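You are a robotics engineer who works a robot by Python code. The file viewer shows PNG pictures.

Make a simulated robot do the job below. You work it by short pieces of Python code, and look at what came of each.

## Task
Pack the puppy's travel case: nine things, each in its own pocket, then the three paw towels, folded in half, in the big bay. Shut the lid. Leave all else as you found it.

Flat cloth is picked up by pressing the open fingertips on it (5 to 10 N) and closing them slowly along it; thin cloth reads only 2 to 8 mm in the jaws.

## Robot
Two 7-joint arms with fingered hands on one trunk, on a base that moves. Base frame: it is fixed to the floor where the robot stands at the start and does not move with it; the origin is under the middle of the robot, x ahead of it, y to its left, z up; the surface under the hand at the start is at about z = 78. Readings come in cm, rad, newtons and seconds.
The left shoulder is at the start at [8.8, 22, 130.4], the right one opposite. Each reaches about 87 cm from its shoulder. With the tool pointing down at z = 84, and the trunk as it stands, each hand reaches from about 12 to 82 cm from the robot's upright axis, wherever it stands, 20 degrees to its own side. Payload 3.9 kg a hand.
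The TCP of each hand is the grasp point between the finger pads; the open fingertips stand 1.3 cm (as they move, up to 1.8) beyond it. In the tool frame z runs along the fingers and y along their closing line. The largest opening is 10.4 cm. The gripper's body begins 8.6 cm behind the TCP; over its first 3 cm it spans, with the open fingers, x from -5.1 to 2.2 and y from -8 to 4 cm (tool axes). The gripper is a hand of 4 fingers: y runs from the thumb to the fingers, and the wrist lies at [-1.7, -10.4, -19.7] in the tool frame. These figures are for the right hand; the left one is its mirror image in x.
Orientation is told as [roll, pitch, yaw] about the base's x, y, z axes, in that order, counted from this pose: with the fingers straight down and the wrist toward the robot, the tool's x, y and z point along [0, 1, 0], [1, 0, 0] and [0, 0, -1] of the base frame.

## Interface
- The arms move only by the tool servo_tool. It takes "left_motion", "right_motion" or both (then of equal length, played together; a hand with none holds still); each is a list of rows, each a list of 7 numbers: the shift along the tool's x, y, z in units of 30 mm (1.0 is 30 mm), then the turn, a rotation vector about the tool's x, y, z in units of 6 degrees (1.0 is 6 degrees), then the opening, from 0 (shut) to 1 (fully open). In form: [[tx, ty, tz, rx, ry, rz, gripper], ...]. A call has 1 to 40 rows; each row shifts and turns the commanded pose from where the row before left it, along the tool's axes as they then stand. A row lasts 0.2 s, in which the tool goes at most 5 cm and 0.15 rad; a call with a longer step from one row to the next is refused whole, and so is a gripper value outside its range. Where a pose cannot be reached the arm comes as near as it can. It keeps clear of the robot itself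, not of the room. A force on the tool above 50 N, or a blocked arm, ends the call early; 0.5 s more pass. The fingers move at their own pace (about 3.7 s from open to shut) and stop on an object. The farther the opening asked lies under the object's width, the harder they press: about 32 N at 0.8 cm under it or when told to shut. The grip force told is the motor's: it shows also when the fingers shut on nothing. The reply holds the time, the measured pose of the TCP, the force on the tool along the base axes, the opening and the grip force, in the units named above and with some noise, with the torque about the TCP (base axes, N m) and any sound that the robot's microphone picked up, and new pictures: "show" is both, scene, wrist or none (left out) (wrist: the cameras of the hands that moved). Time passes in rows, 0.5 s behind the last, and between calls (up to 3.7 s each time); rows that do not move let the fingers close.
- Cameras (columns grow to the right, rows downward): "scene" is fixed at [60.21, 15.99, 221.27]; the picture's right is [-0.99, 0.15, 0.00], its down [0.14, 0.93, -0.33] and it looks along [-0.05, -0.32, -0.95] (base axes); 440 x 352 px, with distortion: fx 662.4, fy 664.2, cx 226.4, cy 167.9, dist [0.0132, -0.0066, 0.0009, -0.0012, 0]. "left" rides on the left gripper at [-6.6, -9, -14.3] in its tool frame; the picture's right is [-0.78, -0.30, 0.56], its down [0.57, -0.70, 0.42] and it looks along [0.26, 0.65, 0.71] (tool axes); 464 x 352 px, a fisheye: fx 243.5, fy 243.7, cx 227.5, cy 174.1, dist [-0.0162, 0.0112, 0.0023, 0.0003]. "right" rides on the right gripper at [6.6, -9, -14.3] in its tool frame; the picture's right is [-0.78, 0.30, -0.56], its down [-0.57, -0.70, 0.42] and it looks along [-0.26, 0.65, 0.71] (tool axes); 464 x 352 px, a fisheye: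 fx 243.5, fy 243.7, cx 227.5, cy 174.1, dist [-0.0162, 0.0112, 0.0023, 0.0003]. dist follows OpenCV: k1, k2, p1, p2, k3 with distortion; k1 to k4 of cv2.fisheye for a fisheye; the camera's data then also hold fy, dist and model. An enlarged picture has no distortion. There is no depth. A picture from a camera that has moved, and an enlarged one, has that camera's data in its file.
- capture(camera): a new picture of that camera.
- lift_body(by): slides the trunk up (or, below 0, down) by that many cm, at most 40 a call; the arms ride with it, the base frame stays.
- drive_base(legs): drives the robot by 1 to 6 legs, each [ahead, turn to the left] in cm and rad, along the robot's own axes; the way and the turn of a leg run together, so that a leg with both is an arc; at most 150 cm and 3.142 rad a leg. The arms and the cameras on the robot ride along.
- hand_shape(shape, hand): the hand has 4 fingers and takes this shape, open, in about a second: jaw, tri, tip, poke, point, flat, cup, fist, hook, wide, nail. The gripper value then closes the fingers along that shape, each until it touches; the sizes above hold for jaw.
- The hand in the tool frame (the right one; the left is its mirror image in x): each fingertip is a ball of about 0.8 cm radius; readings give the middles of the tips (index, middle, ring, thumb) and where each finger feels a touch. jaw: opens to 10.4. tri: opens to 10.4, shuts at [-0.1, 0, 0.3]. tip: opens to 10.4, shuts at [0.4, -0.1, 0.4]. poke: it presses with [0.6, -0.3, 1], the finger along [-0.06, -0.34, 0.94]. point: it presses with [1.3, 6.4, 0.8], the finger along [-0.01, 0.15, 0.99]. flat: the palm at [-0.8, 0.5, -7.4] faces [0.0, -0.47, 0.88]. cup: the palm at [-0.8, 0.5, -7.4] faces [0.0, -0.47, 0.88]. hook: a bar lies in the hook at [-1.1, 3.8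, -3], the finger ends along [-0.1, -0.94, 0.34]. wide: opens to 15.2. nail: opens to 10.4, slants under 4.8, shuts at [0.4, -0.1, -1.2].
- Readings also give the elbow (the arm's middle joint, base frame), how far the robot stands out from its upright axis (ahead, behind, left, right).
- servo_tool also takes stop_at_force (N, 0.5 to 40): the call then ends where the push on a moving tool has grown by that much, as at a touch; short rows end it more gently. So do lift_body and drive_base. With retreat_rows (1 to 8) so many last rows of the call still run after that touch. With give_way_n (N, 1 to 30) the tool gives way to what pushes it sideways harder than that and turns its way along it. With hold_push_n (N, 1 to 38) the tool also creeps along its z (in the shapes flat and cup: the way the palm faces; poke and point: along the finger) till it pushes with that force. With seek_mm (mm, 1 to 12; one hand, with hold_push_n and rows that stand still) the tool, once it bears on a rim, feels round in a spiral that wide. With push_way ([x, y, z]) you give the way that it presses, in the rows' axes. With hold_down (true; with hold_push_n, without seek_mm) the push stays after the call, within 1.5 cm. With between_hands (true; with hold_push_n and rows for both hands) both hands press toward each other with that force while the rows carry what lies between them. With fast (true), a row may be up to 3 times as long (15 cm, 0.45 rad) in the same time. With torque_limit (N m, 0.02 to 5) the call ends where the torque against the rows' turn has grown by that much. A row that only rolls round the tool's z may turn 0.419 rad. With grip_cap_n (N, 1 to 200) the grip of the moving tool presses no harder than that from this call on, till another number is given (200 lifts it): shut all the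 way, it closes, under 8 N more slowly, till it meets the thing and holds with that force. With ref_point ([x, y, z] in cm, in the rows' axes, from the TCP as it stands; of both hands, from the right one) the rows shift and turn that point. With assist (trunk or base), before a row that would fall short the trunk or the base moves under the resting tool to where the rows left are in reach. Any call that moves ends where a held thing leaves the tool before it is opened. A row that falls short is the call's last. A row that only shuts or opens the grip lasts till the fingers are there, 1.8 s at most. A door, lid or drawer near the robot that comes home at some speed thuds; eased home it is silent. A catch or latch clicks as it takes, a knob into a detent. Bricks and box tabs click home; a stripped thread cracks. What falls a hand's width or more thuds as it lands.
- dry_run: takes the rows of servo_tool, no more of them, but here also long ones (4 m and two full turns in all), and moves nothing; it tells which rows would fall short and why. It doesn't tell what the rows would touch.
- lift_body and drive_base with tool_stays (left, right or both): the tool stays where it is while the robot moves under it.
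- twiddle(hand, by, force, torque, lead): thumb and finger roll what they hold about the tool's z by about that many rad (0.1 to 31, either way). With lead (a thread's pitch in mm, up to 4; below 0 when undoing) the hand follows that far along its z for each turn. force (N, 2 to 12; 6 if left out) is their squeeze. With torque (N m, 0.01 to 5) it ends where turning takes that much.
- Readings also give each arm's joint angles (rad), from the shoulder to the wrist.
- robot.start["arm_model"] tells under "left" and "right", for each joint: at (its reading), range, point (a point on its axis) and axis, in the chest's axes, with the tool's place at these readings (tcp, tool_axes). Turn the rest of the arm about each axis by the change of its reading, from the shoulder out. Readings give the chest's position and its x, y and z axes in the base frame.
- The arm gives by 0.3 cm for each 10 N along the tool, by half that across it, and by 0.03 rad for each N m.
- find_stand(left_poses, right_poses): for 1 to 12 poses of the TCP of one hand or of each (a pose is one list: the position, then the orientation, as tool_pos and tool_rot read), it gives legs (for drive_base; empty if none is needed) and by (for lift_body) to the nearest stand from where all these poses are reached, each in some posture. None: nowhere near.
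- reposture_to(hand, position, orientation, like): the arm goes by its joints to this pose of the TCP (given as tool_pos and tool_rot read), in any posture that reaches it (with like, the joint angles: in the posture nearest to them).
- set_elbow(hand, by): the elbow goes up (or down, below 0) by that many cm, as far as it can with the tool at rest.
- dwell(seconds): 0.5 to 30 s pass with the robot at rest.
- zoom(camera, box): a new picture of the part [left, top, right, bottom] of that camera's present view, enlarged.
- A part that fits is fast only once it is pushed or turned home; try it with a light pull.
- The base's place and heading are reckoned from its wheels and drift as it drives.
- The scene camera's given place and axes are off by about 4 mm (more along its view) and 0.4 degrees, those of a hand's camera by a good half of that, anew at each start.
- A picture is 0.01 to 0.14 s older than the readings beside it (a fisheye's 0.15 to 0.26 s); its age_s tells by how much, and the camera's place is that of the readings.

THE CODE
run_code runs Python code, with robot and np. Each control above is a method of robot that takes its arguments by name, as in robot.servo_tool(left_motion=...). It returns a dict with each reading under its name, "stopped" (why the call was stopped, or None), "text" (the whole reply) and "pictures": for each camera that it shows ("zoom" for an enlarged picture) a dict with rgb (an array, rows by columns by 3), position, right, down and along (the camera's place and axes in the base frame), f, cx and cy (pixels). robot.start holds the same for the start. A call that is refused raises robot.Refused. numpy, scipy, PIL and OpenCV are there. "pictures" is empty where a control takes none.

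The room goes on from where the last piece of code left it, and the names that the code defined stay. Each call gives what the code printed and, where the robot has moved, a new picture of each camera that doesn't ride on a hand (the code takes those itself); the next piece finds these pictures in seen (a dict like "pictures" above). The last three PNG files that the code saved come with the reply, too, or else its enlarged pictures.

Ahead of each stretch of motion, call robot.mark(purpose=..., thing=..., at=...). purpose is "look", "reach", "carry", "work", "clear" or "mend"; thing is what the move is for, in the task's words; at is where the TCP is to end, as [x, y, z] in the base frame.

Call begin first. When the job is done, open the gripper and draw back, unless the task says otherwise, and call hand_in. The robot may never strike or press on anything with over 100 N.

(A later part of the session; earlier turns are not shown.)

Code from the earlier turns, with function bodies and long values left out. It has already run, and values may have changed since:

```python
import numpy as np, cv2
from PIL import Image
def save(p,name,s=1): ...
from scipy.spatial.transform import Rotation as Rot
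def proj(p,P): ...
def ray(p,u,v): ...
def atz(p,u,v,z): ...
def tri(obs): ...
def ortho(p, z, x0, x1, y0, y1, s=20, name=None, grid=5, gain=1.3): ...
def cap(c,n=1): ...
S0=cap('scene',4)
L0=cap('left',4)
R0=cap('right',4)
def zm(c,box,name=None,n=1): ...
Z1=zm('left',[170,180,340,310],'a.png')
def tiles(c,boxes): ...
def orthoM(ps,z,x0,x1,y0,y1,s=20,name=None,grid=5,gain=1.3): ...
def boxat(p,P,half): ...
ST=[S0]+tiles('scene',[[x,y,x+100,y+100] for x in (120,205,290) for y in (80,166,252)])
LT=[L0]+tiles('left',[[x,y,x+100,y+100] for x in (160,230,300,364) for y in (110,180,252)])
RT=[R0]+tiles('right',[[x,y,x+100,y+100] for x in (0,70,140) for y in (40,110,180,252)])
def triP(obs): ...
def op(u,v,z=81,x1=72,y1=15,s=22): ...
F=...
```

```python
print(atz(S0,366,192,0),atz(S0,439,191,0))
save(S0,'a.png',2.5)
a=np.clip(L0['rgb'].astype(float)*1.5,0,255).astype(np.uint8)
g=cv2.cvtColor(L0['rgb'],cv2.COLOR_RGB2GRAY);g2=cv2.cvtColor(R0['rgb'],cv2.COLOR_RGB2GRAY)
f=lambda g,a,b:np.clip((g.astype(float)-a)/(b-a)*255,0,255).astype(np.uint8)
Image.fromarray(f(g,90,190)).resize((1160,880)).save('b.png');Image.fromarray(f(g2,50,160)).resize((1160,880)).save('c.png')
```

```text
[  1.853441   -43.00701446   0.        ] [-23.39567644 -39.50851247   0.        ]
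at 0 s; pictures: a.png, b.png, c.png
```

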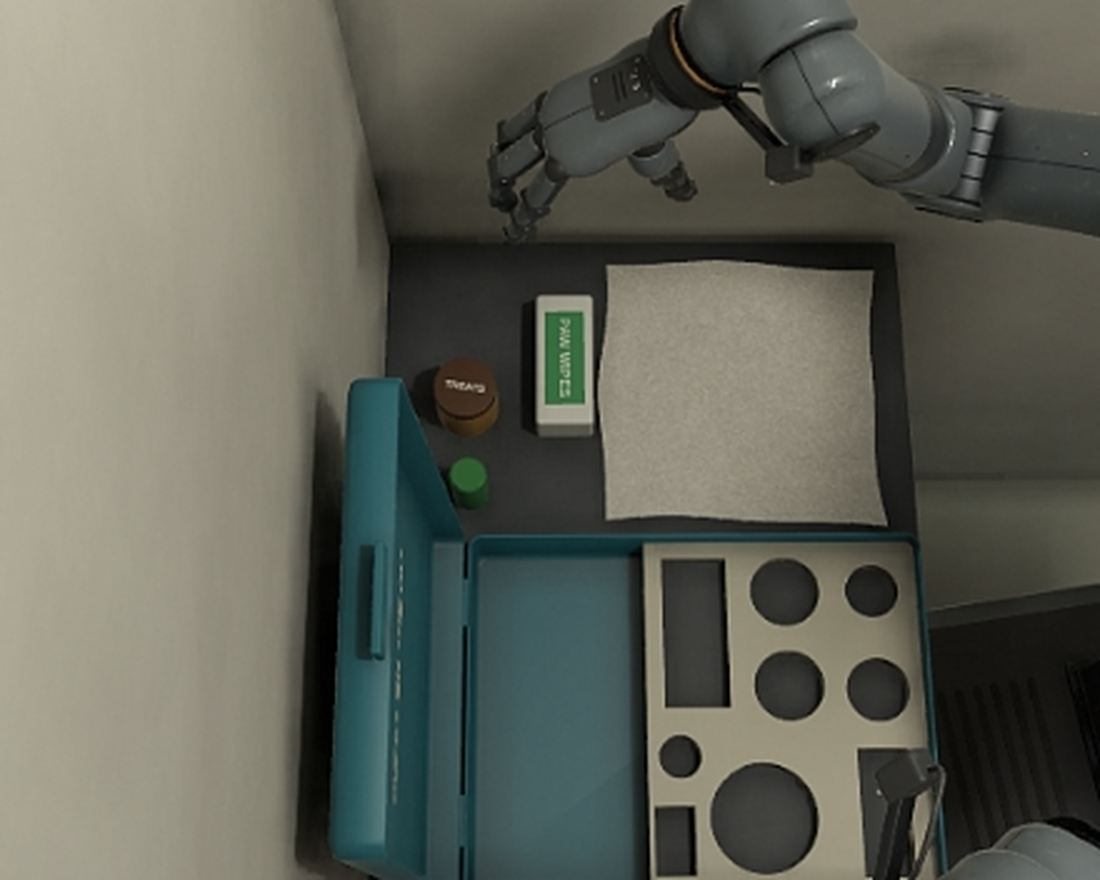

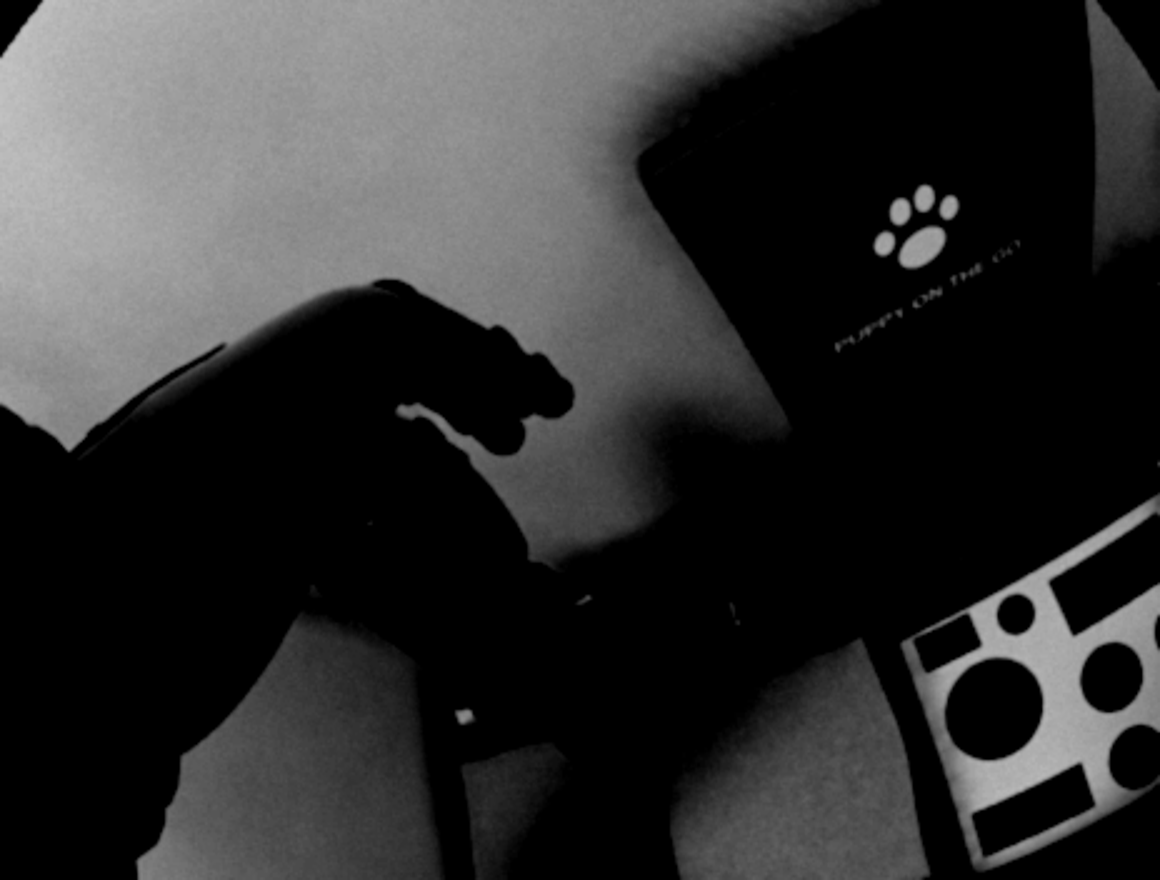

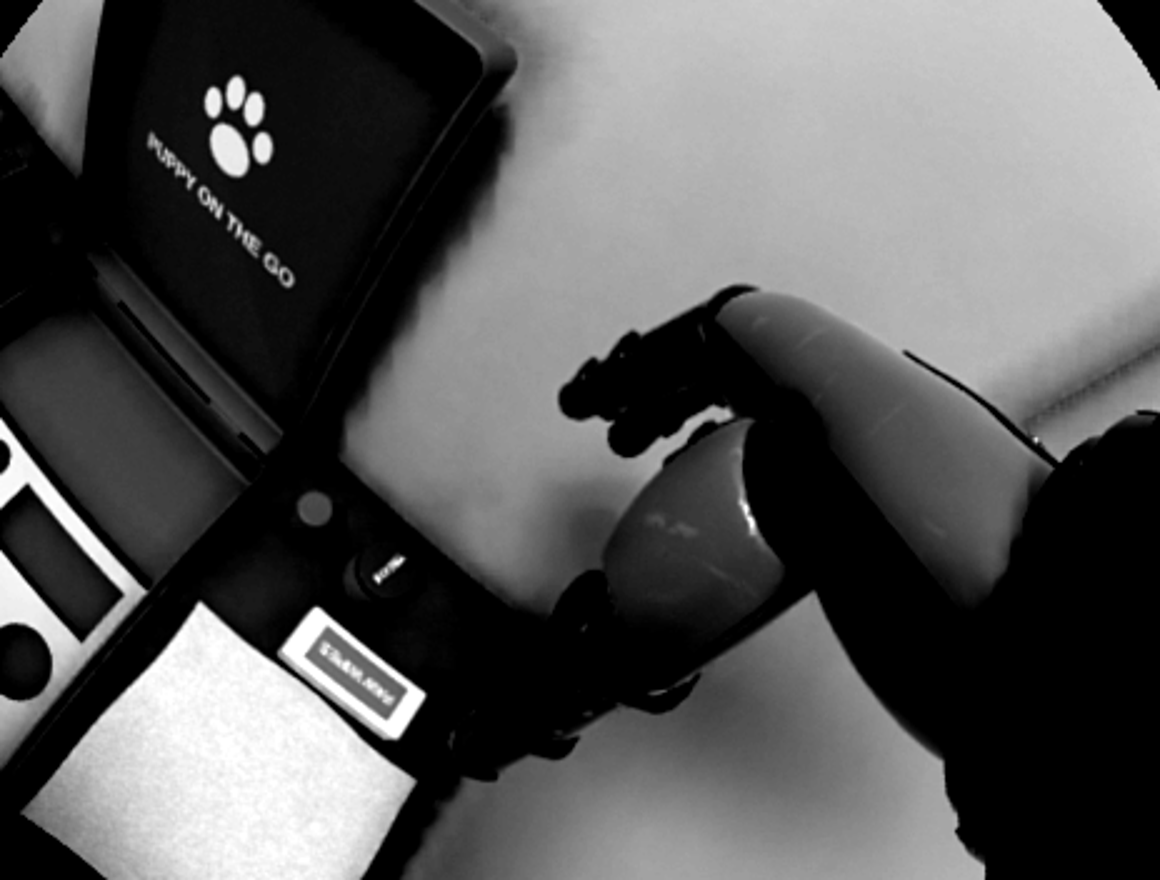

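```python
TH=np.radians(-8.3);U=np.array([np.cos(TH),np.sin(TH),0]);V=np.array([-np.sin(TH),np.cos(TH),0])
def uv(P): P=np.array(P,float);return np.round(np.array([P@U,P@V,P[2]]),2)
def xy(u,v,z): return U*u+V*v+np.array([0,0,z])
RB=np.array([[0,1,0],[1,0,0],[0,0,-1.]]).T
def Rm(rpy): return Rot.from_euler('xyz',rpy).as_matrix()@RB
def rpy(R): return Rot.from_matrix(R@RB.T).as_euler('xyz')
AM=robot.start['arm_model']
def fk(h,q,full=False):
    m=AM[h];R=np.eye(3);t=np.zeros(3);pts=[];axs=[]
    for i in range(7):
        a=np.array(m['axis'][i]);a=a/np.linalg.norm(a);p=np.array(m['point'][i])
        pts.append(R@p+t);axs.append(R@a)
        Ri=Rot.from_rotvec(a*(q[i]-m['at'][i])).as_matrix()
        t=t+R@(p-Ri@p);R=R@Ri
    P=R@np.array(m['tcp'])+t;RR=R@np.array(m['tool_axes']).T
    return (P,RR,np.array(pts),np.array(axs)) if full else (P,RR)
ST8=dict(robot.start)
def rows_for(P0,R0_,wps,step=4.0,astep=0.13):
    rows=[];P=np.array(P0,float);R=R0_.copy()
    for (P1,R1,g) in wps:
        P1=np.array(P1,float);rv=Rot.from_matrix(R.T@R1).as_rotvec()
        n=max(1,int(np.ceil(np.linalg.norm(P1-P)/step)),int(np.ceil(np.linalg.norm(rv)/astep)))
        d=(P1-P)/n
        for i in range(n):
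            rows.append([*(R.T@d/3),*(np.degrees(rv/n)/6),g]);R=R@Rot.from_rotvec(rv/n).as_matrix()
        P=P1
    return [[float(x) for x in r] for r in rows]
rw=rows_for(ST8['right_tool_pos'],Rm(ST8['right_tool_rot']),[([52,-37,82],Rm([0,0,TH]),.7)])
r=robot.dry_run(right_motion=rw);print(r)
for P,yaw in [([69,60,82],0.3),([68,49,82],0.3),([72.5,36.5,82],0),([68.5,27.5,82],TH-np.pi/2),([68.5,27.5,82],TH+np.pi/2),([68,12,82],TH)]:
    rw=rows_for(ST8['left_tool_pos'],Rm(ST8['left_tool_rot']),[(P,Rm([0,0,yaw]),.7)])
    print(P,yaw,robot.dry_run(left_motion=rw)['text'])
for h in AM:
    pts=np.array(AM[h]['point']);print(h,np.linalg.norm(np.diff(pts,axis=0),axis=1),np.linalg.norm(pts[3]-pts[1]),np.linalg.norm(pts[5]-pts[3]))
```

```text
{'stopped': None, 'text': 'every row is in reach\nright fingertips at the last pose, as now bent (base frame): [[58.0, -36.6, 81.7], [57.7, -38.9, 81.6], [57.3, -41.3, 82.0], [46.0, -36.1, 81.9]]', 'every row is in reach': '', 'right fingertips at the last pose, as now bent (base frame)': [[58.0, -36.6, 81.7], [57.7, -38.9, 81.6], [57.3, -41.3, 82.0], [46.0, -36.1, 81.9]], 'pictures': {}}
[69, 60, 82] 0.3 left hand would fall short: row 16, 17 (row 16: the arm is stretched; short by 0.8 cm and 0.0 rad; the last pose is in reach with the trunk moved by -10.0 cm; with assist the robot looks for a place from which the rows are in reach)
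left fingertips at the last pose, as now bent (base frame): [[75.0, 60.6, 81.8], [74.5, 62.8, 81.7], [73.7, 65.1, 82.1], [63.3, 58.2, 81.9]]
[68, 49, 82] 0.3 every row is in reach
left fingertips at the last pose, as now bent (base frame): [[74.1, 49.6, 81.8], [73.5, 51.8, 81.7], [72.8, 54.1, 82.1], [62.3, 47.2, 82.0]]
[72.5, 36.5, 82] 0 every row is in reach
left fingertips at the last pose, as now bent (base frame): [[78.4, 35.3, 81.7], [78.5, 37.6, 81.6], [78.5, 40.0, 82.0], [66.5, 36.5, 81.9]]
[68.5, 27.5, 82] -1.715658654710426 left hand would fall short: row 13, 14 (row 13: the arm is stretched; short by 2.9 cm and 0.105 rad; no clear posture reaches the last pose from here; it does with the base 10.0 cm ahead and 0.0 to the left and the trunk moved by -15.0; with assist the robot looks for a place from which the rows are in reach)
left fingertips at the last pose, as now bent (base frame): [[66.4, 21.9, 81.7], [68.7, 21.4, 81.6], [71.1, 21.1, 82.0], [69.3, 33.5, 81.9]]
[68.5, 27.5, 82] 1.4259339988793671 every row is in reach
left fingertips at the last pose, as now bent (base frame): [[70.5, 33.2, 81.7], [68.3, 33.6, 81.6], [65.9, 34.0, 82.0], [67.6, 21.6, 81.9]]
[68, 12, 82] -0.14486232791552936 every row is in reach
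left fingertips at the last pose, as now bent (base frame): [[73.6, 10.0, 81.7], [74.1, 12.2, 81.6], [74.4, 14.6, 82.0], [62.0, 12.9, 81.9]]
left [ 6.95485442  8.67046712 20.46700271 11.30892126 23.97715162  5.50201781] 29.072667576264827 35.24807086919794
right [ 6.95550142  8.67253711 20.4638706  11.31030061 23.98393212  5.50030908] 29.071520428075306 35.09589577144313
at 0 s; pictures: scene
```

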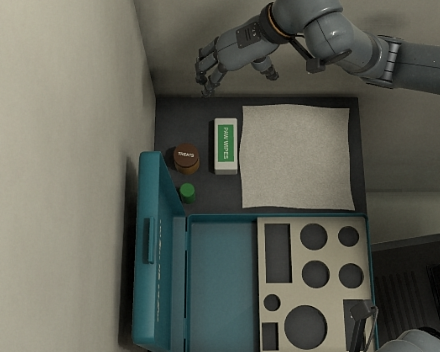

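```python
def ik(h,q,P,R,it=60):
    q=np.array(q,float);rg=np.array(AM[h]['range'])
    for k in range(it):
        p,r,pts,axs=fk(h,q,True)
        e=np.r_[(P-p)/30,Rot.from_matrix(R@r.T).as_rotvec()]
        if np.linalg.norm(e)<1e-4:break
        J=np.vstack([np.cross(axs,p-pts).T/30,axs.T])
        free=np.ones(7)
        for j in range(2):
            Jf=J*free;dq=Jf.T@np.linalg.solve(Jf@Jf.T+1e-4*np.eye(6),e)
            free[((q<=rg[:,0]+1e-6)&(dq<0))|((q>=rg[:,1]-1e-6)&(dq>0))]=0
        dq*=min(1,.2/max(np.abs(dq).max(),1e-9));q=np.clip(q+dq,rg[:,0],rg[:,1])
    return q,np.linalg.norm(e)
def simpath(h,wps,st=None,dz=0,q=None,show=True):
    st=st or ST8;C=np.array(st['chest position'])+[0,0,dz];A=np.array(st['chest axes']).T
    q=np.array(st[h+'_joint angles']) if q is None else q;p,r=fk(h,q);P=C+A@p;R=A@r
    for P1,R1 in wps:
        rv=Rot.from_matrix(R.T@R1).as_rotvec();vs=[];em=0
        for t in np.linspace(0,1,12)[1:]:
            q,e=ik(h,q,A.T@(P+(np.array(P1)-P)*t-C),A.T@R@Rot.from_rotvec(rv*t).as_matrix());pts=fk(h,q,True)[2]@A.T+C;vs.append(pts[3]@V);em=max(em,e)
        P=np.array(P1,float);R=R1
        if show:print(np.round(uv(P1)),'elbow uvz',uv(pts[3]),'v range %.1f %.1f'%(min(vs),max(vs)),'wrist',uv(pts[5]),'err %.3f'%em,np.round(q,2))
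    return q
Y=lambda a=0,p=0,r=0:Rot.from_euler('xyz',[np.radians(r),np.radians(p),TH+np.radians(a)]).as_matrix()@RB
print(uv(ST8['right_elbow']),uv(ST8['left_elbow']))
simpath('right',[([52,-37,95],Y()),([52,-37,82],Y()),([45,-11,95],Y()),([45,-11,84],Y()),([61,-35,95],Y()),([61,-35,83],Y()),([36,-13,95],Y()),([36,-13,85],Y()),(xy(40,-27,79),Y()),(xy(40,-27,100),Y()),(xy(57,2,82),Y())])
def swivel(h,P,R,dz=0,st=None):
    st=st or ST8;C=np.array(st['chest position'])+[0,0,dz];A=np.array(st['chest axes']).T
    rg=np.array(AM[h]['range']);out=[]
    rs=np.random.RandomState(0)
    for i in range(30):
        q,e=ik(h,rs.uniform(rg[:,0],rg[:,1])*.5+.5*np.array(st[h+'_joint angles']),A.T@(np.array(P)-C),A.T@R)
        if e<1e-3: out.append((uv(fk(h,q,True)[2][3]@A.T+C),np.round(q,2)))
    out.sort(key=lambda t:t[0][1]);return out
for o in swivel('right',[52,-37,82],Y())[::3]:print(o)
```

```text
[ 26.17 -35.29 109.4 ] [ 19.61  48.44 130.41]
[ 57. -29.  95.] elbow uvz [ 13.47 -32.94 103.1 ] v range -35.3 -32.9 wrist [ 46.35 -30.79 114.66] err 0.000 [-0.04  0.43  0.05  2.03  0.29 -1.34  0.28]
[ 57. -29.  82.] elbow uvz [ 11.48 -30.81 102.07] v range -32.8 -30.8 wrist [ 46.35 -30.79 101.66] err 0.000 [-0.1   0.35 -0.04  1.73  0.2  -0.98  0.25]
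[46. -4. 95.] elbow uvz [  7.58 -20.29 100.46] v range -30.0 -20.3 wrist [ 35.67  -6.07 114.66] err 0.000 [-0.17  0.02 -0.59  2.17 -0.45 -1.49  0.57]
[46. -4. 84.] elbow uvz [  5.27 -22.18 100.75] v range -22.2 -20.5 wrist [ 35.67  -6.07 103.66] err 0.000 [-0.25  0.07 -0.58  1.92 -0.47 -1.16  0.71]
[ 65. -26.  95.] elbow uvz [ 21.79 -29.78 104.12] v range -29.8 -22.8 wrist [ 54.97 -27.51 114.66] err 0.000 [ 0.24  0.38 -0.01  1.72  0.23 -1.31  0.28]
[ 65. -26.  83.] elbow uvz [ 20.12 -28.36 103.02] v range -29.7 -28.4 wrist [ 54.97 -27.51 102.66] err 0.000 [ 0.19  0.32 -0.07  1.45  0.17 -0.99  0.27]
[38. -8. 95.] elbow uvz [ -2.29 -23.19 103.  ] v range -28.1 -23.2 wrist [ 27.06  -9.35 114.66] err 0.000 [-0.51  0.11 -0.71  2.41 -0.57 -1.4   0.56]
[38. -8. 85.] elbow uvz [ -3.78 -24.76 103.87] v range -24.8 -23.4 wrist [ 27.06  -9.35 104.66] err 0.000 [-0.57  0.16 -0.65  2.16 -0.57 -1.09  0.71]
[ 40. -27.  79.] elbow uvz [ -3.46 -35.   107.45] v range -35.0 -25.7 wrist [ 29.56 -28.68  98.66] err 0.000 [-0.62  0.49 -0.24  2.06 -0.03 -0.75  0.57]
[ 40. -27. 100.] elbow uvz [  7.55 -10.71 102.37] v range -38.8 -10.7 wrist [ 31.84 -28.86 119.23] err 0.069 [-0.16 -0.4   0.24  2.51 -0.16 -1.65 -0.39]
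[57.  2. 82.] elbow uvz [ 13.33  -8.6  103.31] v range -10.6 -8.6 wrist [ 46.56   0.32 101.66] err 0.010 [ 0.09 -0.4  -0.18  1.39 -0.67 -0.97  0.5 ]
(array([ 18.01, -45.51, 115.77]), array([ 0.09,  1.14, -0.75,  1.76,  0.28, -0.68,  1.15]))
(array([ 14.77, -42.72, 110.6 ]), array([-0.04,  0.92, -0.48,  1.75,  0.3 , -0.78,  0.85]))
(array([ 12.47, -38.02, 105.94]), array([-0.1 ,  0.66, -0.26,  1.74,  0.27, -0.89,  0.56]))
(array([ 11.84, -31.82, 102.47]), array([-0.09,  0.36,  0.27,  1.61, -2.69,  0.97,  3.  ]))
(array([ 11.76, -26.67, 100.94]), array([-0.07,  0.19,  0.08,  1.72,  0.14, -1.02,  0.09]))
(array([ 12.48, -22.8 , 100.49]), array([-0.03,  0.05,  0.19,  1.71,  0.09, -1.05, -0.06]))
(array([ 13.2 , -20.28, 100.51]), array([ 0.01, -0.04,  0.28,  1.71,  0.05, -1.07, -0.15]))
(array([ 15.71, -14.42, 101.62]), array([ 0.14, -0.24,  0.51,  1.7 , -0.05, -1.09, -0.38]))
(array([ 17.02, -12.23, 102.5 ]), array([ 0.22, -0.32,  0.62,  1.69, -0.09, -1.09, -0.48]))
(array([ 34.15,  -4.57, 120.53]), array([ 1.38, -0.32,  2.19,  1.62, -0.47, -0.93, -1.45]))
at 0 s; pictures: none, as the robot has not moved
```

```python
from scipy.optimize import least_squares
from scipy.ndimage import map_coordinates,gaussian_filter
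def orthoT(ps,z,u0,u1,v0,v1,s=20,name=None,grid=5,gain=1.3):
    # table frame: u up, v left
    H=int((u1-u0)*s);W=int((v1-v0)*s)
    vv,uu=np.mgrid[0:H,0:W]
    P=(u1-(vv.reshape(-1,1)+.5)/s)*U+(v1-(uu.reshape(-1,1)+.5)/s)*V+np.array([0,0,z])
    im=np.zeros((H,W,3),np.uint8)
    for p in ps:
        q=proj(p,P).reshape(H,W,2).astype(np.float32);h,w=p['rgb'].shape[:2]
        ok=(q[...,0]>1)&(q[...,0]<w-2)&(q[...,1]>1)&(q[...,1]<h-2)&(((P-p['position'])@p['along']).reshape(H,W)>0)
        t=cv2.remap(p['rgb'],q[...,0],q[...,1],cv2.INTER_CUBIC);im[ok]=t[ok]
    im=np.clip(im.astype(float)*gain,0,255).astype(np.uint8)
    if grid:
        ov=im.copy()
        for x in np.arange(np.ceil(u0/grid)*grid,u1,grid):
            v=int(round((u1-x)*s));cv2.line(ov,(0,v),(W,v),(255,255,0),1)
            for o in(im,ov):cv2.putText(o,'%g'%x,(2,v-2),0,.45,(255,255,0),1)
        for y in np.arange(np.ceil(v0/grid)*grid,v1,grid):
            u=int(round((v1-y)*s));cv2.line(ov,(u,0),(u,H),(255,255,0),1)
            for o in(im,ov):cv2.putText(o,'%g'%y,(u+2,12),0,.45,(255,255,0),1)
        im=cv2.addWeighted(im,.7,ov,.3,0)
    if name: Image.fromarray(im).save(name)
    return im
ZF=82.2
def outline(kind,p,n=48):
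    if kind=='c':
        a=np.linspace(0,2*np.pi,n,endpoint=False);N=np.stack([np.cos(a),np.sin(a)],1);return np.array(p[:2])+N*p[2],N
    t=np.linspace(-.85,.85,n//4);o=np.ones_like(t);z=0*t
    Q=np.vstack([np.c_[o*p[2],t*p[3]],np.c_[-o*p[2],t*p[3]],np.c_[t*p[2],o*p[3]],np.c_[t*p[2],-o*p[3]]]);N=np.vstack([np.c_[o,z],np.c_[-o,z],np.c_[z,o],np.c_[z,-o]])
    c,s=np.cos(p[4]),np.sin(p[4]);M=np.array([[c,-s],[s,c]]);return np.array(p[:2])+Q@M.T,N@M.T
def fitpk(im,s,u1,v1,kind,p,w=.6):
    g=gaussian_filter(im.astype(float).mean(2),1);p=np.array(p,float)
    for it in range(3):
        Q,N=outline(kind,p);t=np.linspace(-w,w,61)
        X=Q[:,None]+N[:,None]*t[None,:,None]
        I=map_coordinates(g,[(u1-X[...,0])*s-.5,(v1-X[...,1])*s-.5],order=1);D=np.gradient(I,axis=1)
        # outermost strong rise
        k=np.array([ (lambda c:c[-1] if len(c) else d.argmax())([j for j in range(1,60) if d[j]>=d[j-1] and d[j]>d[j+1] and d[j]>.45*d.max()]) for d in D]);E=Q+N*t[k][:,None]
        f=lambda p:((E-outline(kind,p)[0])*outline(kind,p)[1]).sum(1)
        r=least_squares(f,p,loss='cauchy',f_scale=.03);p=r.x;w*=.7
    return p,np.median(np.abs(r.fun))
imS=orthoT(ST,ZF,24,70,-16,22,25,grid=0,gain=1);imL=orthoT(LT,82.7,24,70,-16,22,25,grid=0,gain=1)
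def g0(x,y):return list(uv([x,y,0])[:2]+[.15,.15])
PK0={'wipes':('r',g0(44.8,-11)+[2.75,6.35,0]),'clicker':('r',g0(49.6,5.8)+[1.65,2.75,0]),'roll':('c',g0(48,-.8)+[1.78]),'bowl':('c',g0(42,5.1)+[4.45]),'treatsL':('c',g0(37.85,-5.3)+[2.95]),'treatsR':('c',g0(36.65,-13.3)+[2.95]),'ball':('c',g0(30.45,-3.8)+[2.65]),'balm':('c',g0(29.2,-12.2)+[2.25]),'brush':('r',g0(31.9,6.1)+[2.05,5.2,0])}
PK={}
for k,(kind,p) in PK0.items():
    a,e=fitpk(imS,25,70,22,kind,p);pl=np.array(p);pl[:2]+=[-.45,-.3];b,e2=fitpk(imL,25,70,22,kind,pl);PK[k]=(kind,a)
    print(k,np.round(a,3),round(e,3),'| L',np.round(b,3),round(e2,3),np.round(a[:2]-b[:2],2))
orthoT(ST,83.2,24,75,-45,-5,22,'a.png',grid=5);orthoT(RT,83.2,24,75,-45,-5,22,'b.png',grid=5)
```

```text
wipes [ 4.6065e+01 -4.1770e+00  2.7890e+00  6.3900e+00  1.0000e-03] 0.017 | L [ 4.5363e+01 -4.7400e+00  2.7850e+00  6.3530e+00  1.0000e-03] 0.023 [0.7  0.56]
clicker [4.8273e+01 1.3003e+01 1.6890e+00 2.7830e+00 3.0000e-03] 0.024 | L [ 4.7658e+01  1.2380e+01  1.7320e+00  2.8190e+00 -1.9000e-02] 0.034 [0.62 0.62]
roll [47.664  6.242  1.777] 0.009 | L [47.037  5.628  1.721] 0.011 [0.63 0.61]
bowl [40.906 11.219  4.454] 0.005 | L [40.311 10.626  4.396] 0.016 [0.6  0.59]
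treatsL [38.32   0.389  2.965] 0.007 | L [37.675 -0.161  2.923] 0.016 [0.65 0.55]
treatsR [38.32  -7.629  2.962] 0.008 | L [37.63  -8.161  2.928] 0.016 [0.69 0.53]
ball [30.874  0.803  2.669] 0.007 | L [30.247  0.276  2.637] 0.016 [0.63 0.53]
balm [30.872 -7.621  2.27 ] 0.006 | L [30.23  -8.099  2.221] 0.019 [0.64 0.48]
brush [ 3.0882e+01  1.0831e+01  2.1150e+00  5.1650e+00 -3.0000e-03] 0.025 | L [ 3.0268e+01  1.0227e+01  2.0950e+00  5.1610e+00 -6.0000e-03] 0.021 [0.61 0.6 ]
at 0 s; pictures: a.png, b.png
```

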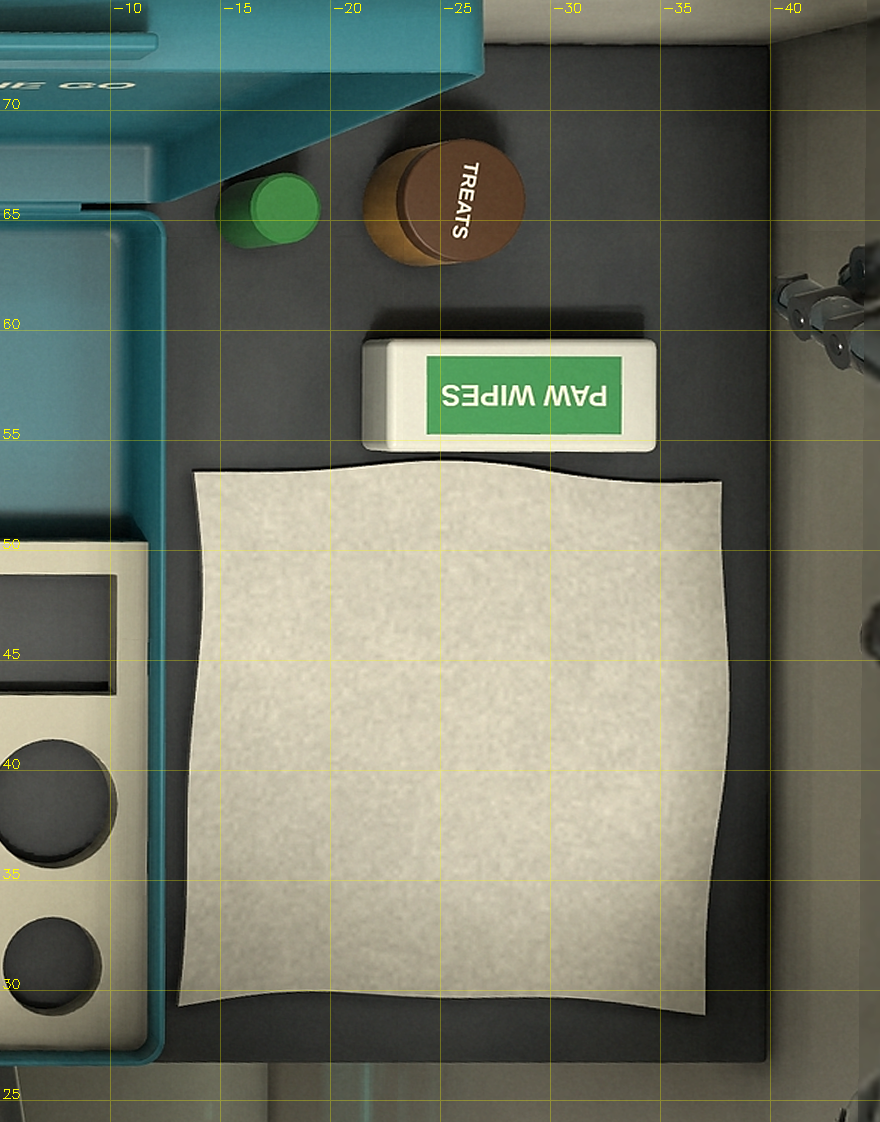

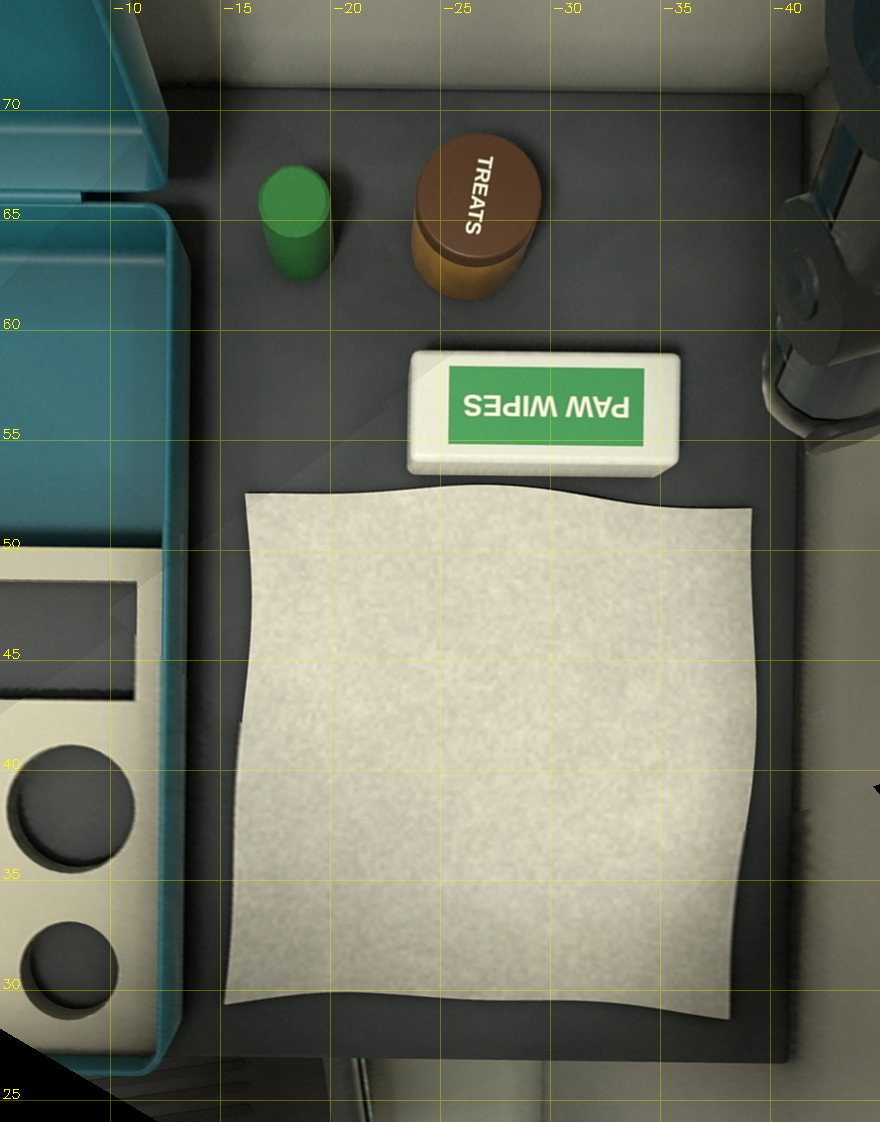

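```python
from scipy.spatial.transform import Slerp
def upd(r):
    for k,v in r.items():
        if k not in('pictures','text'):ST8[k]=v
    return r
def pose(h): return np.array(ST8[h+'_tool_pos'],float),Rm(ST8[h+'_tool_rot'])
GC={'left':1.,'right':1.}
def curve(h,wps,blend=5.,start=None):
    P0,R0_=start or pose(h);Ps=[P0]+[np.array(w[0],float) for w in wps];Rs=[R0_];gs=[GC[h]]
    for w in wps: Rs.append(w[1] if len(w)>1 and w[1] is not None else Rs[-1]);gs.append(w[2] if len(w)>2 and w[2] is not None else gs[-1])
    L=[max(np.linalg.norm(Ps[i+1]-Ps[i]),30*Rot.from_matrix(Rs[i].T@Rs[i+1]).magnitude(),1e-3) for i in range(len(wps))];S=np.r_[0,np.cumsum(L)]
    sl=Slerp(S,Rot.from_matrix(np.array(Rs)));Ps=np.array(Ps)
    lin=lambda s:np.array([np.interp(s,S,Ps[:,k]) for k in range(3)])
    def f(s):
        s=min(max(s,0),S[-1]);P=lin(s);R=sl(s)
        for i in range(1,len(S)-1):
            b=min(blend,L[i-1]/2,L[i]/2)
            if abs(s-S[i])<b:
                t=(s-S[i]+b)/(2*b);P=(1-t)**2*lin(S[i]-b)+2*t*(1-t)*Ps[i]+t*t*lin(S[i]+b)
        return P,R.as_matrix(),gs[min(len(gs)-1,max(1,np.searchsorted(S,s)))]
    return f,S[-1],P0,R0_
def profile(L,vmax,acc,n=None):
    if n is None:
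        n=1
        while sum(min(vmax,acc*(i+1),acc*(n-i)) for i in range(n))<L:n+=1
    v=np.array([min(vmax,acc*(i+1),acc*(n-i)) for i in range(n)],float);return np.cumsum(v)/v.sum()*L
def mkrows(c,ss):
    f,L,P,R=c;rows=[]
    for s in ss:
        P1,R1,g=f(s);rows.append([float(x) for x in [*(R.T@(P1-P)/3),*(np.degrees(Rot.from_matrix(R.T@R1).as_rotvec())/6),g]]);P,R=P1,R1
    return rows
def rep(r,hs):
    for h in hs:
        P,R=pose(h);e=np.degrees(rpy(Rot.from_euler('z',-TH).as_matrix()@R))
        print(h,'uvz',uv(P),'rpy',np.round(e,1),'F',ST8[h+'_wrist_force'],'w',ST8[h+'_gripper_width'],'gf',ST8[h+'_grasp_force'],'elbow',uv(ST8[h+'_elbow']),'q',np.round(ST8[h+'_joint angles'],2))
    ex=[l for l in r['text'].split('\n') if not any(l.startswith(k) for k in('left_tool','right_tool','left_wrist','right_wrist','left_ft','right_ft','left_gr','right_gr','left_shape','right_shape','left_fingertips','right_fingertips','left_joint','right_joint','left_elbow','right_elbow','trunk travel','robot x','stands out','chest'))]
    print('  stopped:',r['stopped'],'| chest z',ST8['chest position'][2],'|',' ; '.join(ex))
def go(left=None,right=None,vmax=4.,acc=1.2,blend=5.,hold=0,dry=False,**kw):
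    cs={h:curve(h,w,blend) for h,w in(('left',left),('right',right)) if w}
    n=max(len(profile(c[1],vmax,acc)) for c in cs.values());a={}
    for h,c in cs.items():
        rows=mkrows(c,profile(c[1],vmax,acc,n));rows+=[[0.]*6+[rows[-1][6]]]*hold;a[h+'_motion']=rows
    if dry: print(n,robot.dry_run(**a)['text'].split('\n')[0]);return
    r=upd(robot.servo_tool(**a,**kw))
    for h in cs:GC[h]=a[h+'_motion'][-1][6]
    rep(r,cs);return r
def mark(p,t,at): robot.mark(purpose=p,thing=t,at=[round(float(x),1) for x in at])
G=lambda w:float(min(1,max(0,w/10.4)))
mark('reach','paw wipes',xy(57,-29.4,93))
r=go(right=[(xy(55,-27.5,108),Y(),G(8))])
print(r['text'])
```

```text
right uvz [ 54.62 -26.7  117.24] rpy [ 0.2 -0.6  6.1] F [-0.1, 0.3, 0.1] w 3.33 gf 31.5 elbow [ 24.4  -35.56 108.4 ] q [ 0.32  0.61  0.22  2.29  0.63 -1.94  0.35]
  stopped: stopped in row 4 (right hand): the arm was blocked (forearm on something outside); the commanded pose is now the measured one | chest z 129.44 | clock: 1.9 ; right joints allow a turn about the tool's z of: [2.094, -3.665] ; the right forearm leant on something, up to 57 N ; hardest press of base, trunk or arm so far: 53 N ; stops so far: 1 ; stopped in row 4 (right hand): the arm was blocked (forearm on something outside); the commanded pose is now the measured one
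clock: 1.9
left_tool_pos: [52.36, 15.88, 125.57]
left_tool_rot: [0.002, 0.005, 0.0]
left_wrist_force: [-0.3, -0.4, -0.2]
left_ft_torque: [0.05, -0.05, 0.04]
left_gripper_width: 10.38
left_grasp_force: 0.2
left_shape: jaw
left_fingertips: [[-1.3, 5.81, 0.35], [1.13, 5.97, 0.35], [3.51, 6.05, 0.01], [-0.08, -5.97, 0.14]]
left_joint angles: [1.066, 1.227, -0.593, 2.295, 1.192, -1.679, 1.168]
left_elbow: [26.3, 45.21, 130.41]
right_tool_pos: [50.19, -34.3, 117.24]
right_tool_rot: [0.003, -0.011, -0.038]
right_wrist_force: [-0.1, 0.3, 0.1]
right_ft_torque: [-0.03, -0.01, -0.02]
right_gripper_width: 3.33
right_grasp_force: 31.5
right_shape: jaw
right_fingertips: [[0.89, 2.35, 0.43], [-1.1, 3.49, 0.26], [-3.39, 4.82, 0.12], [0.17, -0.78, -0.12]]
right_joint angles: [0.318, 0.611, 0.225, 2.29, 0.627, -1.941, 0.351]
right_elbow: [19.01, -38.71, 108.4]
right joints allow a turn about the tool's z of: [2.094, -3.665]
the right forearm leant on something, up to 57 N
trunk travel left (down, up): [-74.7, 19.3]
robot x, y, heading: [0.06, -0.01, 0.001]
stands out: [60.0, 24.0, 53.0, 46.0]
chest position: [0.07, 0.12, 129.44]
chest axes: [[1.0, 0.0019, -0.0003], [-0.0019, 1.0, -0.0011], [0.0003, 0.0011, 1.0]]
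hardest press of base, trunk or arm so far: 53 N
stops so far: 1
stopped in row 4 (right hand): the arm was blocked (forearm on something outside); the commanded pose is now the measured one
at 2 s; hardest press of base, trunk or arm so far: 53 N; pictures: scene
```

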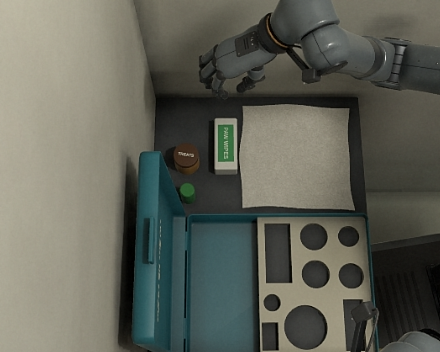

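```python
c=curve('right',[(xy(55,-27.5,108),Y(),G(8))],start=(np.array(robot.start['right_tool_pos']),Rm(robot.start['right_tool_rot'])))
print(np.round(mkrows(c,profile(c[1],4,1.2)),2))
r=robot.capture(camera='right');print(r['text']);save(r['pictures']['right'],'a.png',2)
zm('scene',[180,0,440,130],'b.png')
```

```text
[[-0.02  0.01  0.32  0.01  0.    0.11  0.77]
 [-0.03  0.03  0.64  0.01  0.    0.22  0.77]
 [-0.05  0.05  0.96  0.02  0.    0.33  0.77]
 [-0.05  0.05  0.96  0.02  0.    0.33  0.77]
 [-0.03  0.03  0.64  0.01  0.    0.22  0.77]
 [-0.01  0.02  0.32  0.01  0.    0.11  0.77]]
taken
at 3 s; hardest press of base, trunk or arm so far: 53 N; pictures: a.png, b.png
```

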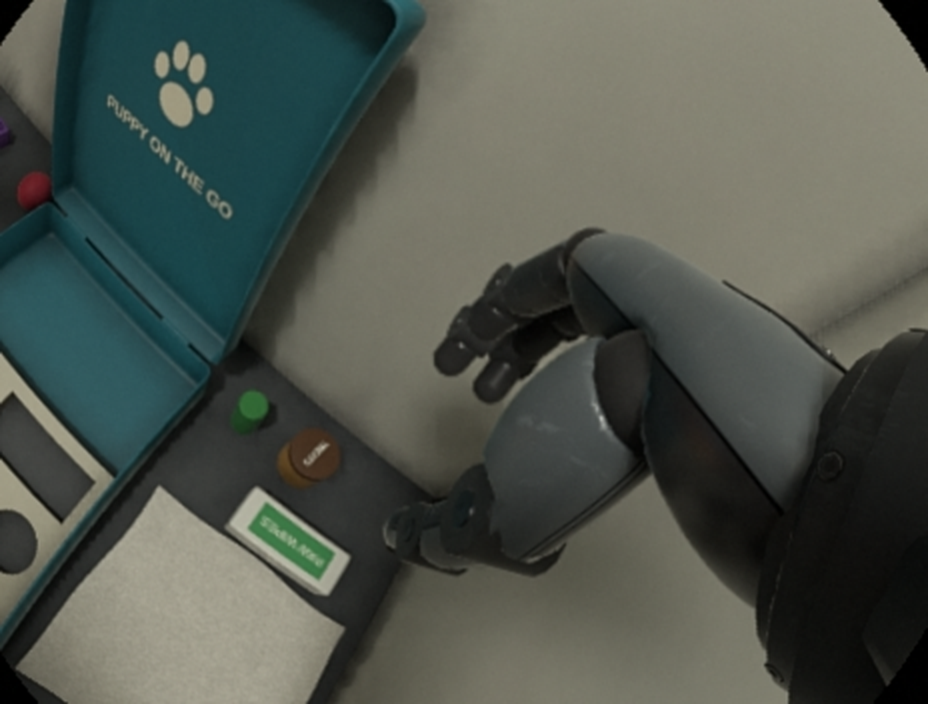

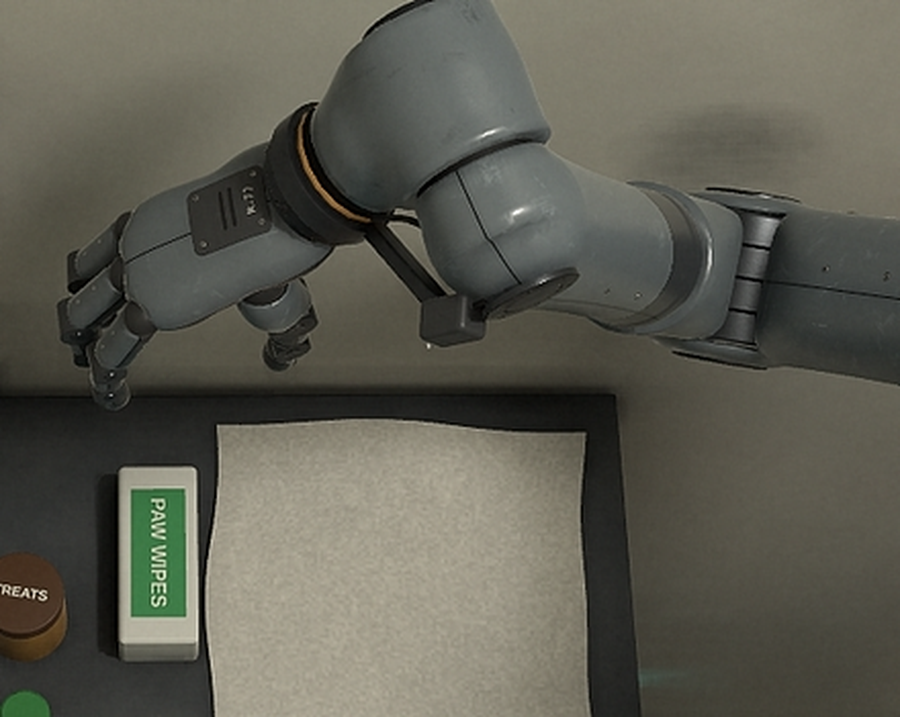

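```python
for o in swivel('right',pose('right')[0],pose('right')[1])[::2]:print(o)
mark('mend','right elbow away from the wall',pose('right')[0])
r=upd(robot.set_elbow(hand='right',by=-5));rep(r,['right']);print(ST8['right_fingertips'])
```

```text
(array([ 15.34, -49.35, 132.42]), array([-0.25,  1.65,  0.36,  2.31,  1.25, -1.13,  0.84]))
(array([ 14.31, -48.23, 138.33]), array([-1.01,  1.82,  1.03,  2.28,  1.31, -0.94,  0.89]))
(array([ 14.26, -48.09, 138.8 ]), array([-1.15,  1.83,  1.16,  2.27,  1.3 , -0.93,  0.89]))
(array([ 20.42, -44.33, 115.46]), array([ 0.16,  1.02,  0.19,  2.32,  0.93, -1.67,  0.6 ]))
(array([ 21.75, -41.73, 112.62]), array([ 0.21,  0.88,  0.2 ,  2.31,  0.84, -1.77,  0.53]))
(array([ 23.16, -38.57, 110.14]), array([ 0.27,  0.74,  0.21,  2.3 ,  0.73, -1.86,  0.44]))
(array([ 23.44, -37.9 , 109.72]), array([ 0.28,  0.71,  0.21,  2.3 ,  0.71, -1.88,  0.42]))
(array([ 23.53, -37.69, 109.6 ]), array([ 0.28,  0.7 ,  0.21,  2.3 ,  0.7 , -1.89,  0.42]))
(array([ 24.36, -35.58, 108.49]), array([ 0.31,  0.62,  0.22,  2.29,  0.63, -1.94,  0.36]))
(array([ 25.37, -32.8 , 107.41]), array([ 0.36,  0.51,  0.24,  2.28,  0.54, -1.99,  0.27]))
(array([ 25.62, -32.09, 107.2 ]), array([ 0.37,  0.49,  0.25,  2.28,  0.51, -2.  ,  0.25]))
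(array([ 31.73,  -6.93, 113.92]), array([ 0.96, -0.31,  0.77,  2.12, -0.52, -2.01, -0.68]))
(array([ 31.73,  -6.93, 113.92]), array([ 0.96, -0.31,  0.77,  2.12, -0.52, -2.01, -0.68]))
(array([ 31.74,  -6.79, 114.05]), array([ 0.97, -0.31,  0.77,  2.12, -0.53, -2.  , -0.69]))
(array([ 31.94,  -4.8 , 116.19]), array([ 1.07, -0.37,  0.88,  2.11, -0.62, -1.96, -0.77]))
right uvz [ 54.68 -26.79 117.18] rpy [ 0.2 -0.6  6.1] F [0.0, 0.1, 0.1] w 8.0 gf 0.0 elbow [ 24.9  -34.27 107.89] q [ 0.34  0.56  0.23  2.28  0.58 -1.97  0.31]
  stopped: None | chest z 129.45 | clock: 3.3 ; right hand out of reach, approached as far as the arm can: row 1 ; hardest press of base, trunk or arm so far: 53 N ; stops so far: 1
[[1.12, 4.66, 0.49], [-1.09, 4.81, 0.35], [-3.46, 4.72, 0.15], [0.07, -4.96, 0.27]]
at 3 s; hardest press of base, trunk or arm so far: 53 N; pictures: scene
```

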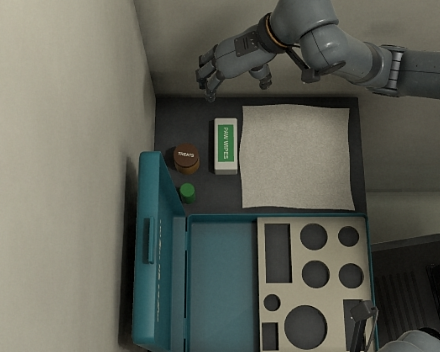

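```python
def chest(st=None):
    st=st or ST8;return np.array(st['chest position']),np.array(st['chest axes']).T
def ikv(h,P,R,ev,q0=None,dz=0,axis=None):
    C,A=chest();C=C+[0,0,dz];rg=np.array(AM[h]['range']);q0=np.array(ST8[h+'_joint angles'] if q0 is None else q0);ax=V if axis is None else axis
    def f(q):
        p,r,pts,_=fk(h,q,True)
        return np.r_[C+A@p-P,30*Rot.from_matrix(A@r@R.T).as_rotvec(),.02*((C+A@pts[3])@ax-ev)]
    r=least_squares(f,np.clip(q0,rg[:,0]+.021,rg[:,1]-.021),bounds=(rg[:,0]+.02,rg[:,1]-.02));return r.x,np.linalg.norm(r.fun[:6])
def jpath(h,q1,n=7,q0=None):
    C,A=chest();q0=np.array(ST8[h+'_joint angles'] if q0 is None else q0)
    for t in np.linspace(0,1,n):
        p,r,pts,_=fk(h,q0+(q1-q0)*t,True);print('tcp',uv(C+A@p),'elbow',uv(C+A@pts[3]),'wrist',uv(C+A@pts[5]))
Pt=xy(56.5,-28.5,93);q1,e=ikv('right',Pt,Y(),-25);print(np.round(q1,2),e);jpath('right',q1)
```

```text
[-0.    0.14  0.17  1.99  0.12 -1.36  0.04] 1.4236547623327632e-11
tcp [ 54.64 -26.74 117.23] elbow [ 24.93 -34.21 107.87] wrist [ 44.24 -29.63 136.77]
tcp [ 56.08 -26.97 113.64] elbow [ 23.3  -32.85 106.16] wrist [ 45.57 -30.23 133.06]
tcp [ 57.11 -27.29 109.79] elbow [ 21.53 -31.42 104.65] wrist [ 46.51 -30.65 129.15]
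tcp [ 57.69 -27.67 105.73] elbow [ 19.66 -29.92 103.36] wrist [ 47.02 -30.86 125.08]
tcp [ 57.78 -28.04 101.53] elbow [ 17.7  -28.34 102.29] wrist [ 47.12 -30.87 120.94]
tcp [ 57.38 -28.33  97.26] elbow [ 15.71 -26.7  101.46] wrist [ 46.79 -30.64 116.77]
tcp [ 56.5 -28.5  93. ] elbow [ 13.69 -25.   100.87] wrist [ 46.06 -30.18 112.66]
at 3 s; hardest press of base, trunk or arm so far: 53 N; pictures: none, as the robot has not moved
```

```python
def repo(h,P,R,q):
    r=upd(robot.reposture_to(hand=h,position=[float(x) for x in P],orientation=[float(x) for x in rpy(R)],like=[float(x) for x in q]));rep(r,[h]);return r
mark('reach','paw wipes',Pt)
r=repo('right',Pt,Y(),q1)
def look(h,P,half=60,name='a.png'):
    p=cap(h);z=zm(h,boxat(p,P,half),name);return p,z
R1,R1z=look('right',xy(57,-29.4,81.5),90);save(R1,'b.png',2)
```

```text
right uvz [ 56.53 -28.49  92.94] rpy [ 0.1  0.  -0. ] F [0.0, -0.2, 0.1] w 8.0 gf 0.0 elbow [ 13.68 -25.17 100.89] q [-0.    0.14  0.16  1.99  0.13 -1.36  0.05]
  stopped: None | chest z 129.42 | clock: 4.9 ; hardest press of base, trunk or arm so far: 53 N ; stops so far: 1
at 5 s; hardest press of base, trunk or arm so far: 53 N; pictures: scene, a.png, b.png
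```

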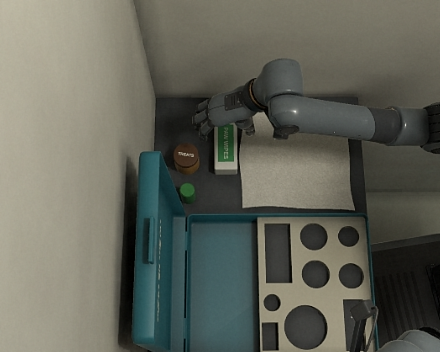

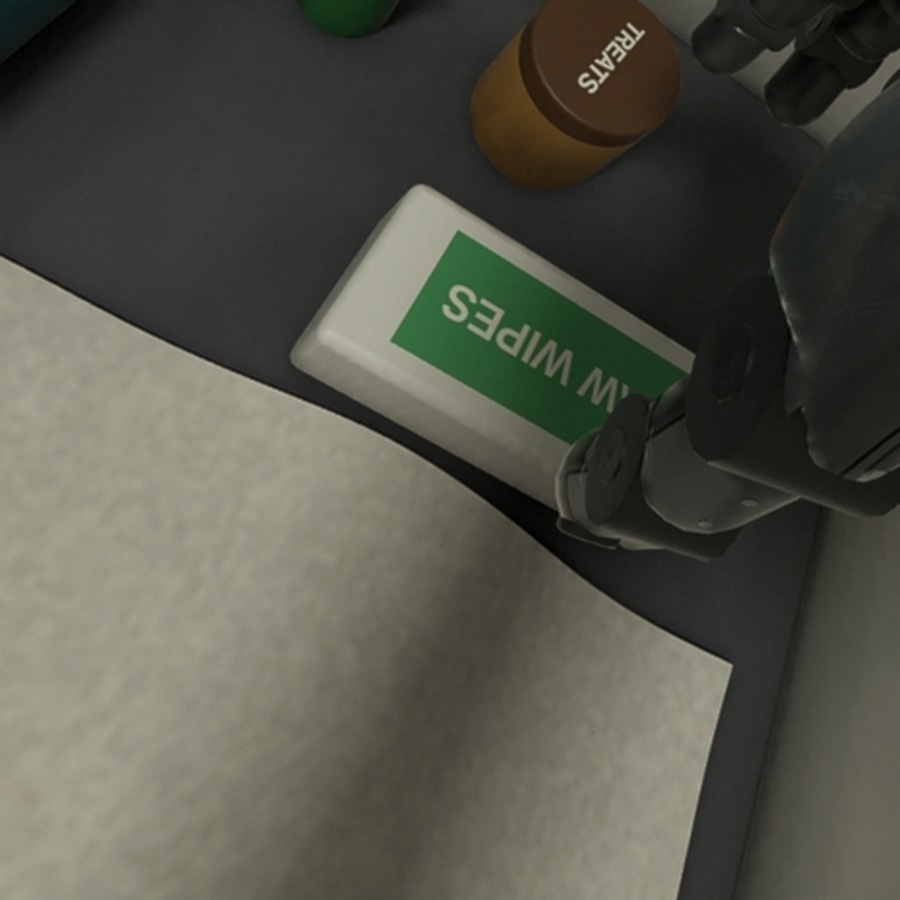

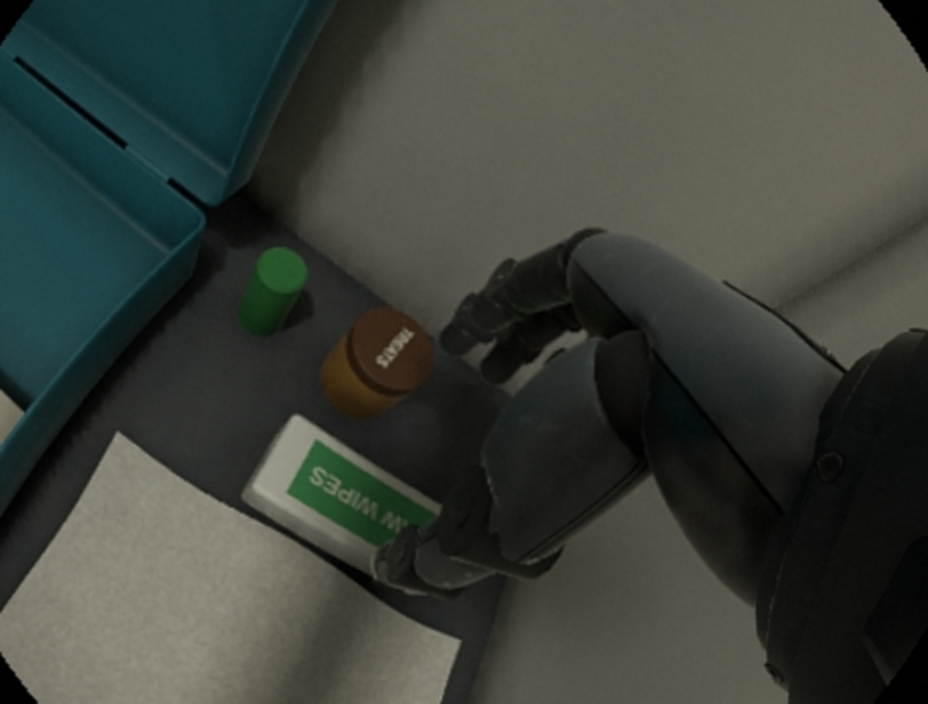

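```python
R1T=[R1]+tiles('right',[[x,y,x+100,y+100] for x in (20,85,150) for y in (110,180,252)])
a=orthoT(R1T,81.5,48,72,-42,-12,30,grid=1e3);b=orthoT(RT,81.5,48,72,-42,-12,30,grid=1e3);c=orthoT(ST,81.5,48,72,-42,-12,30,grid=1e3)
for n,im in zip('abc',(a,b,c)):Image.fromarray(im).save(n+'.png')
```

```text
at 5 s; hardest press of base, trunk or arm so far: 53 N; pictures: a.png, b.png, c.png
```

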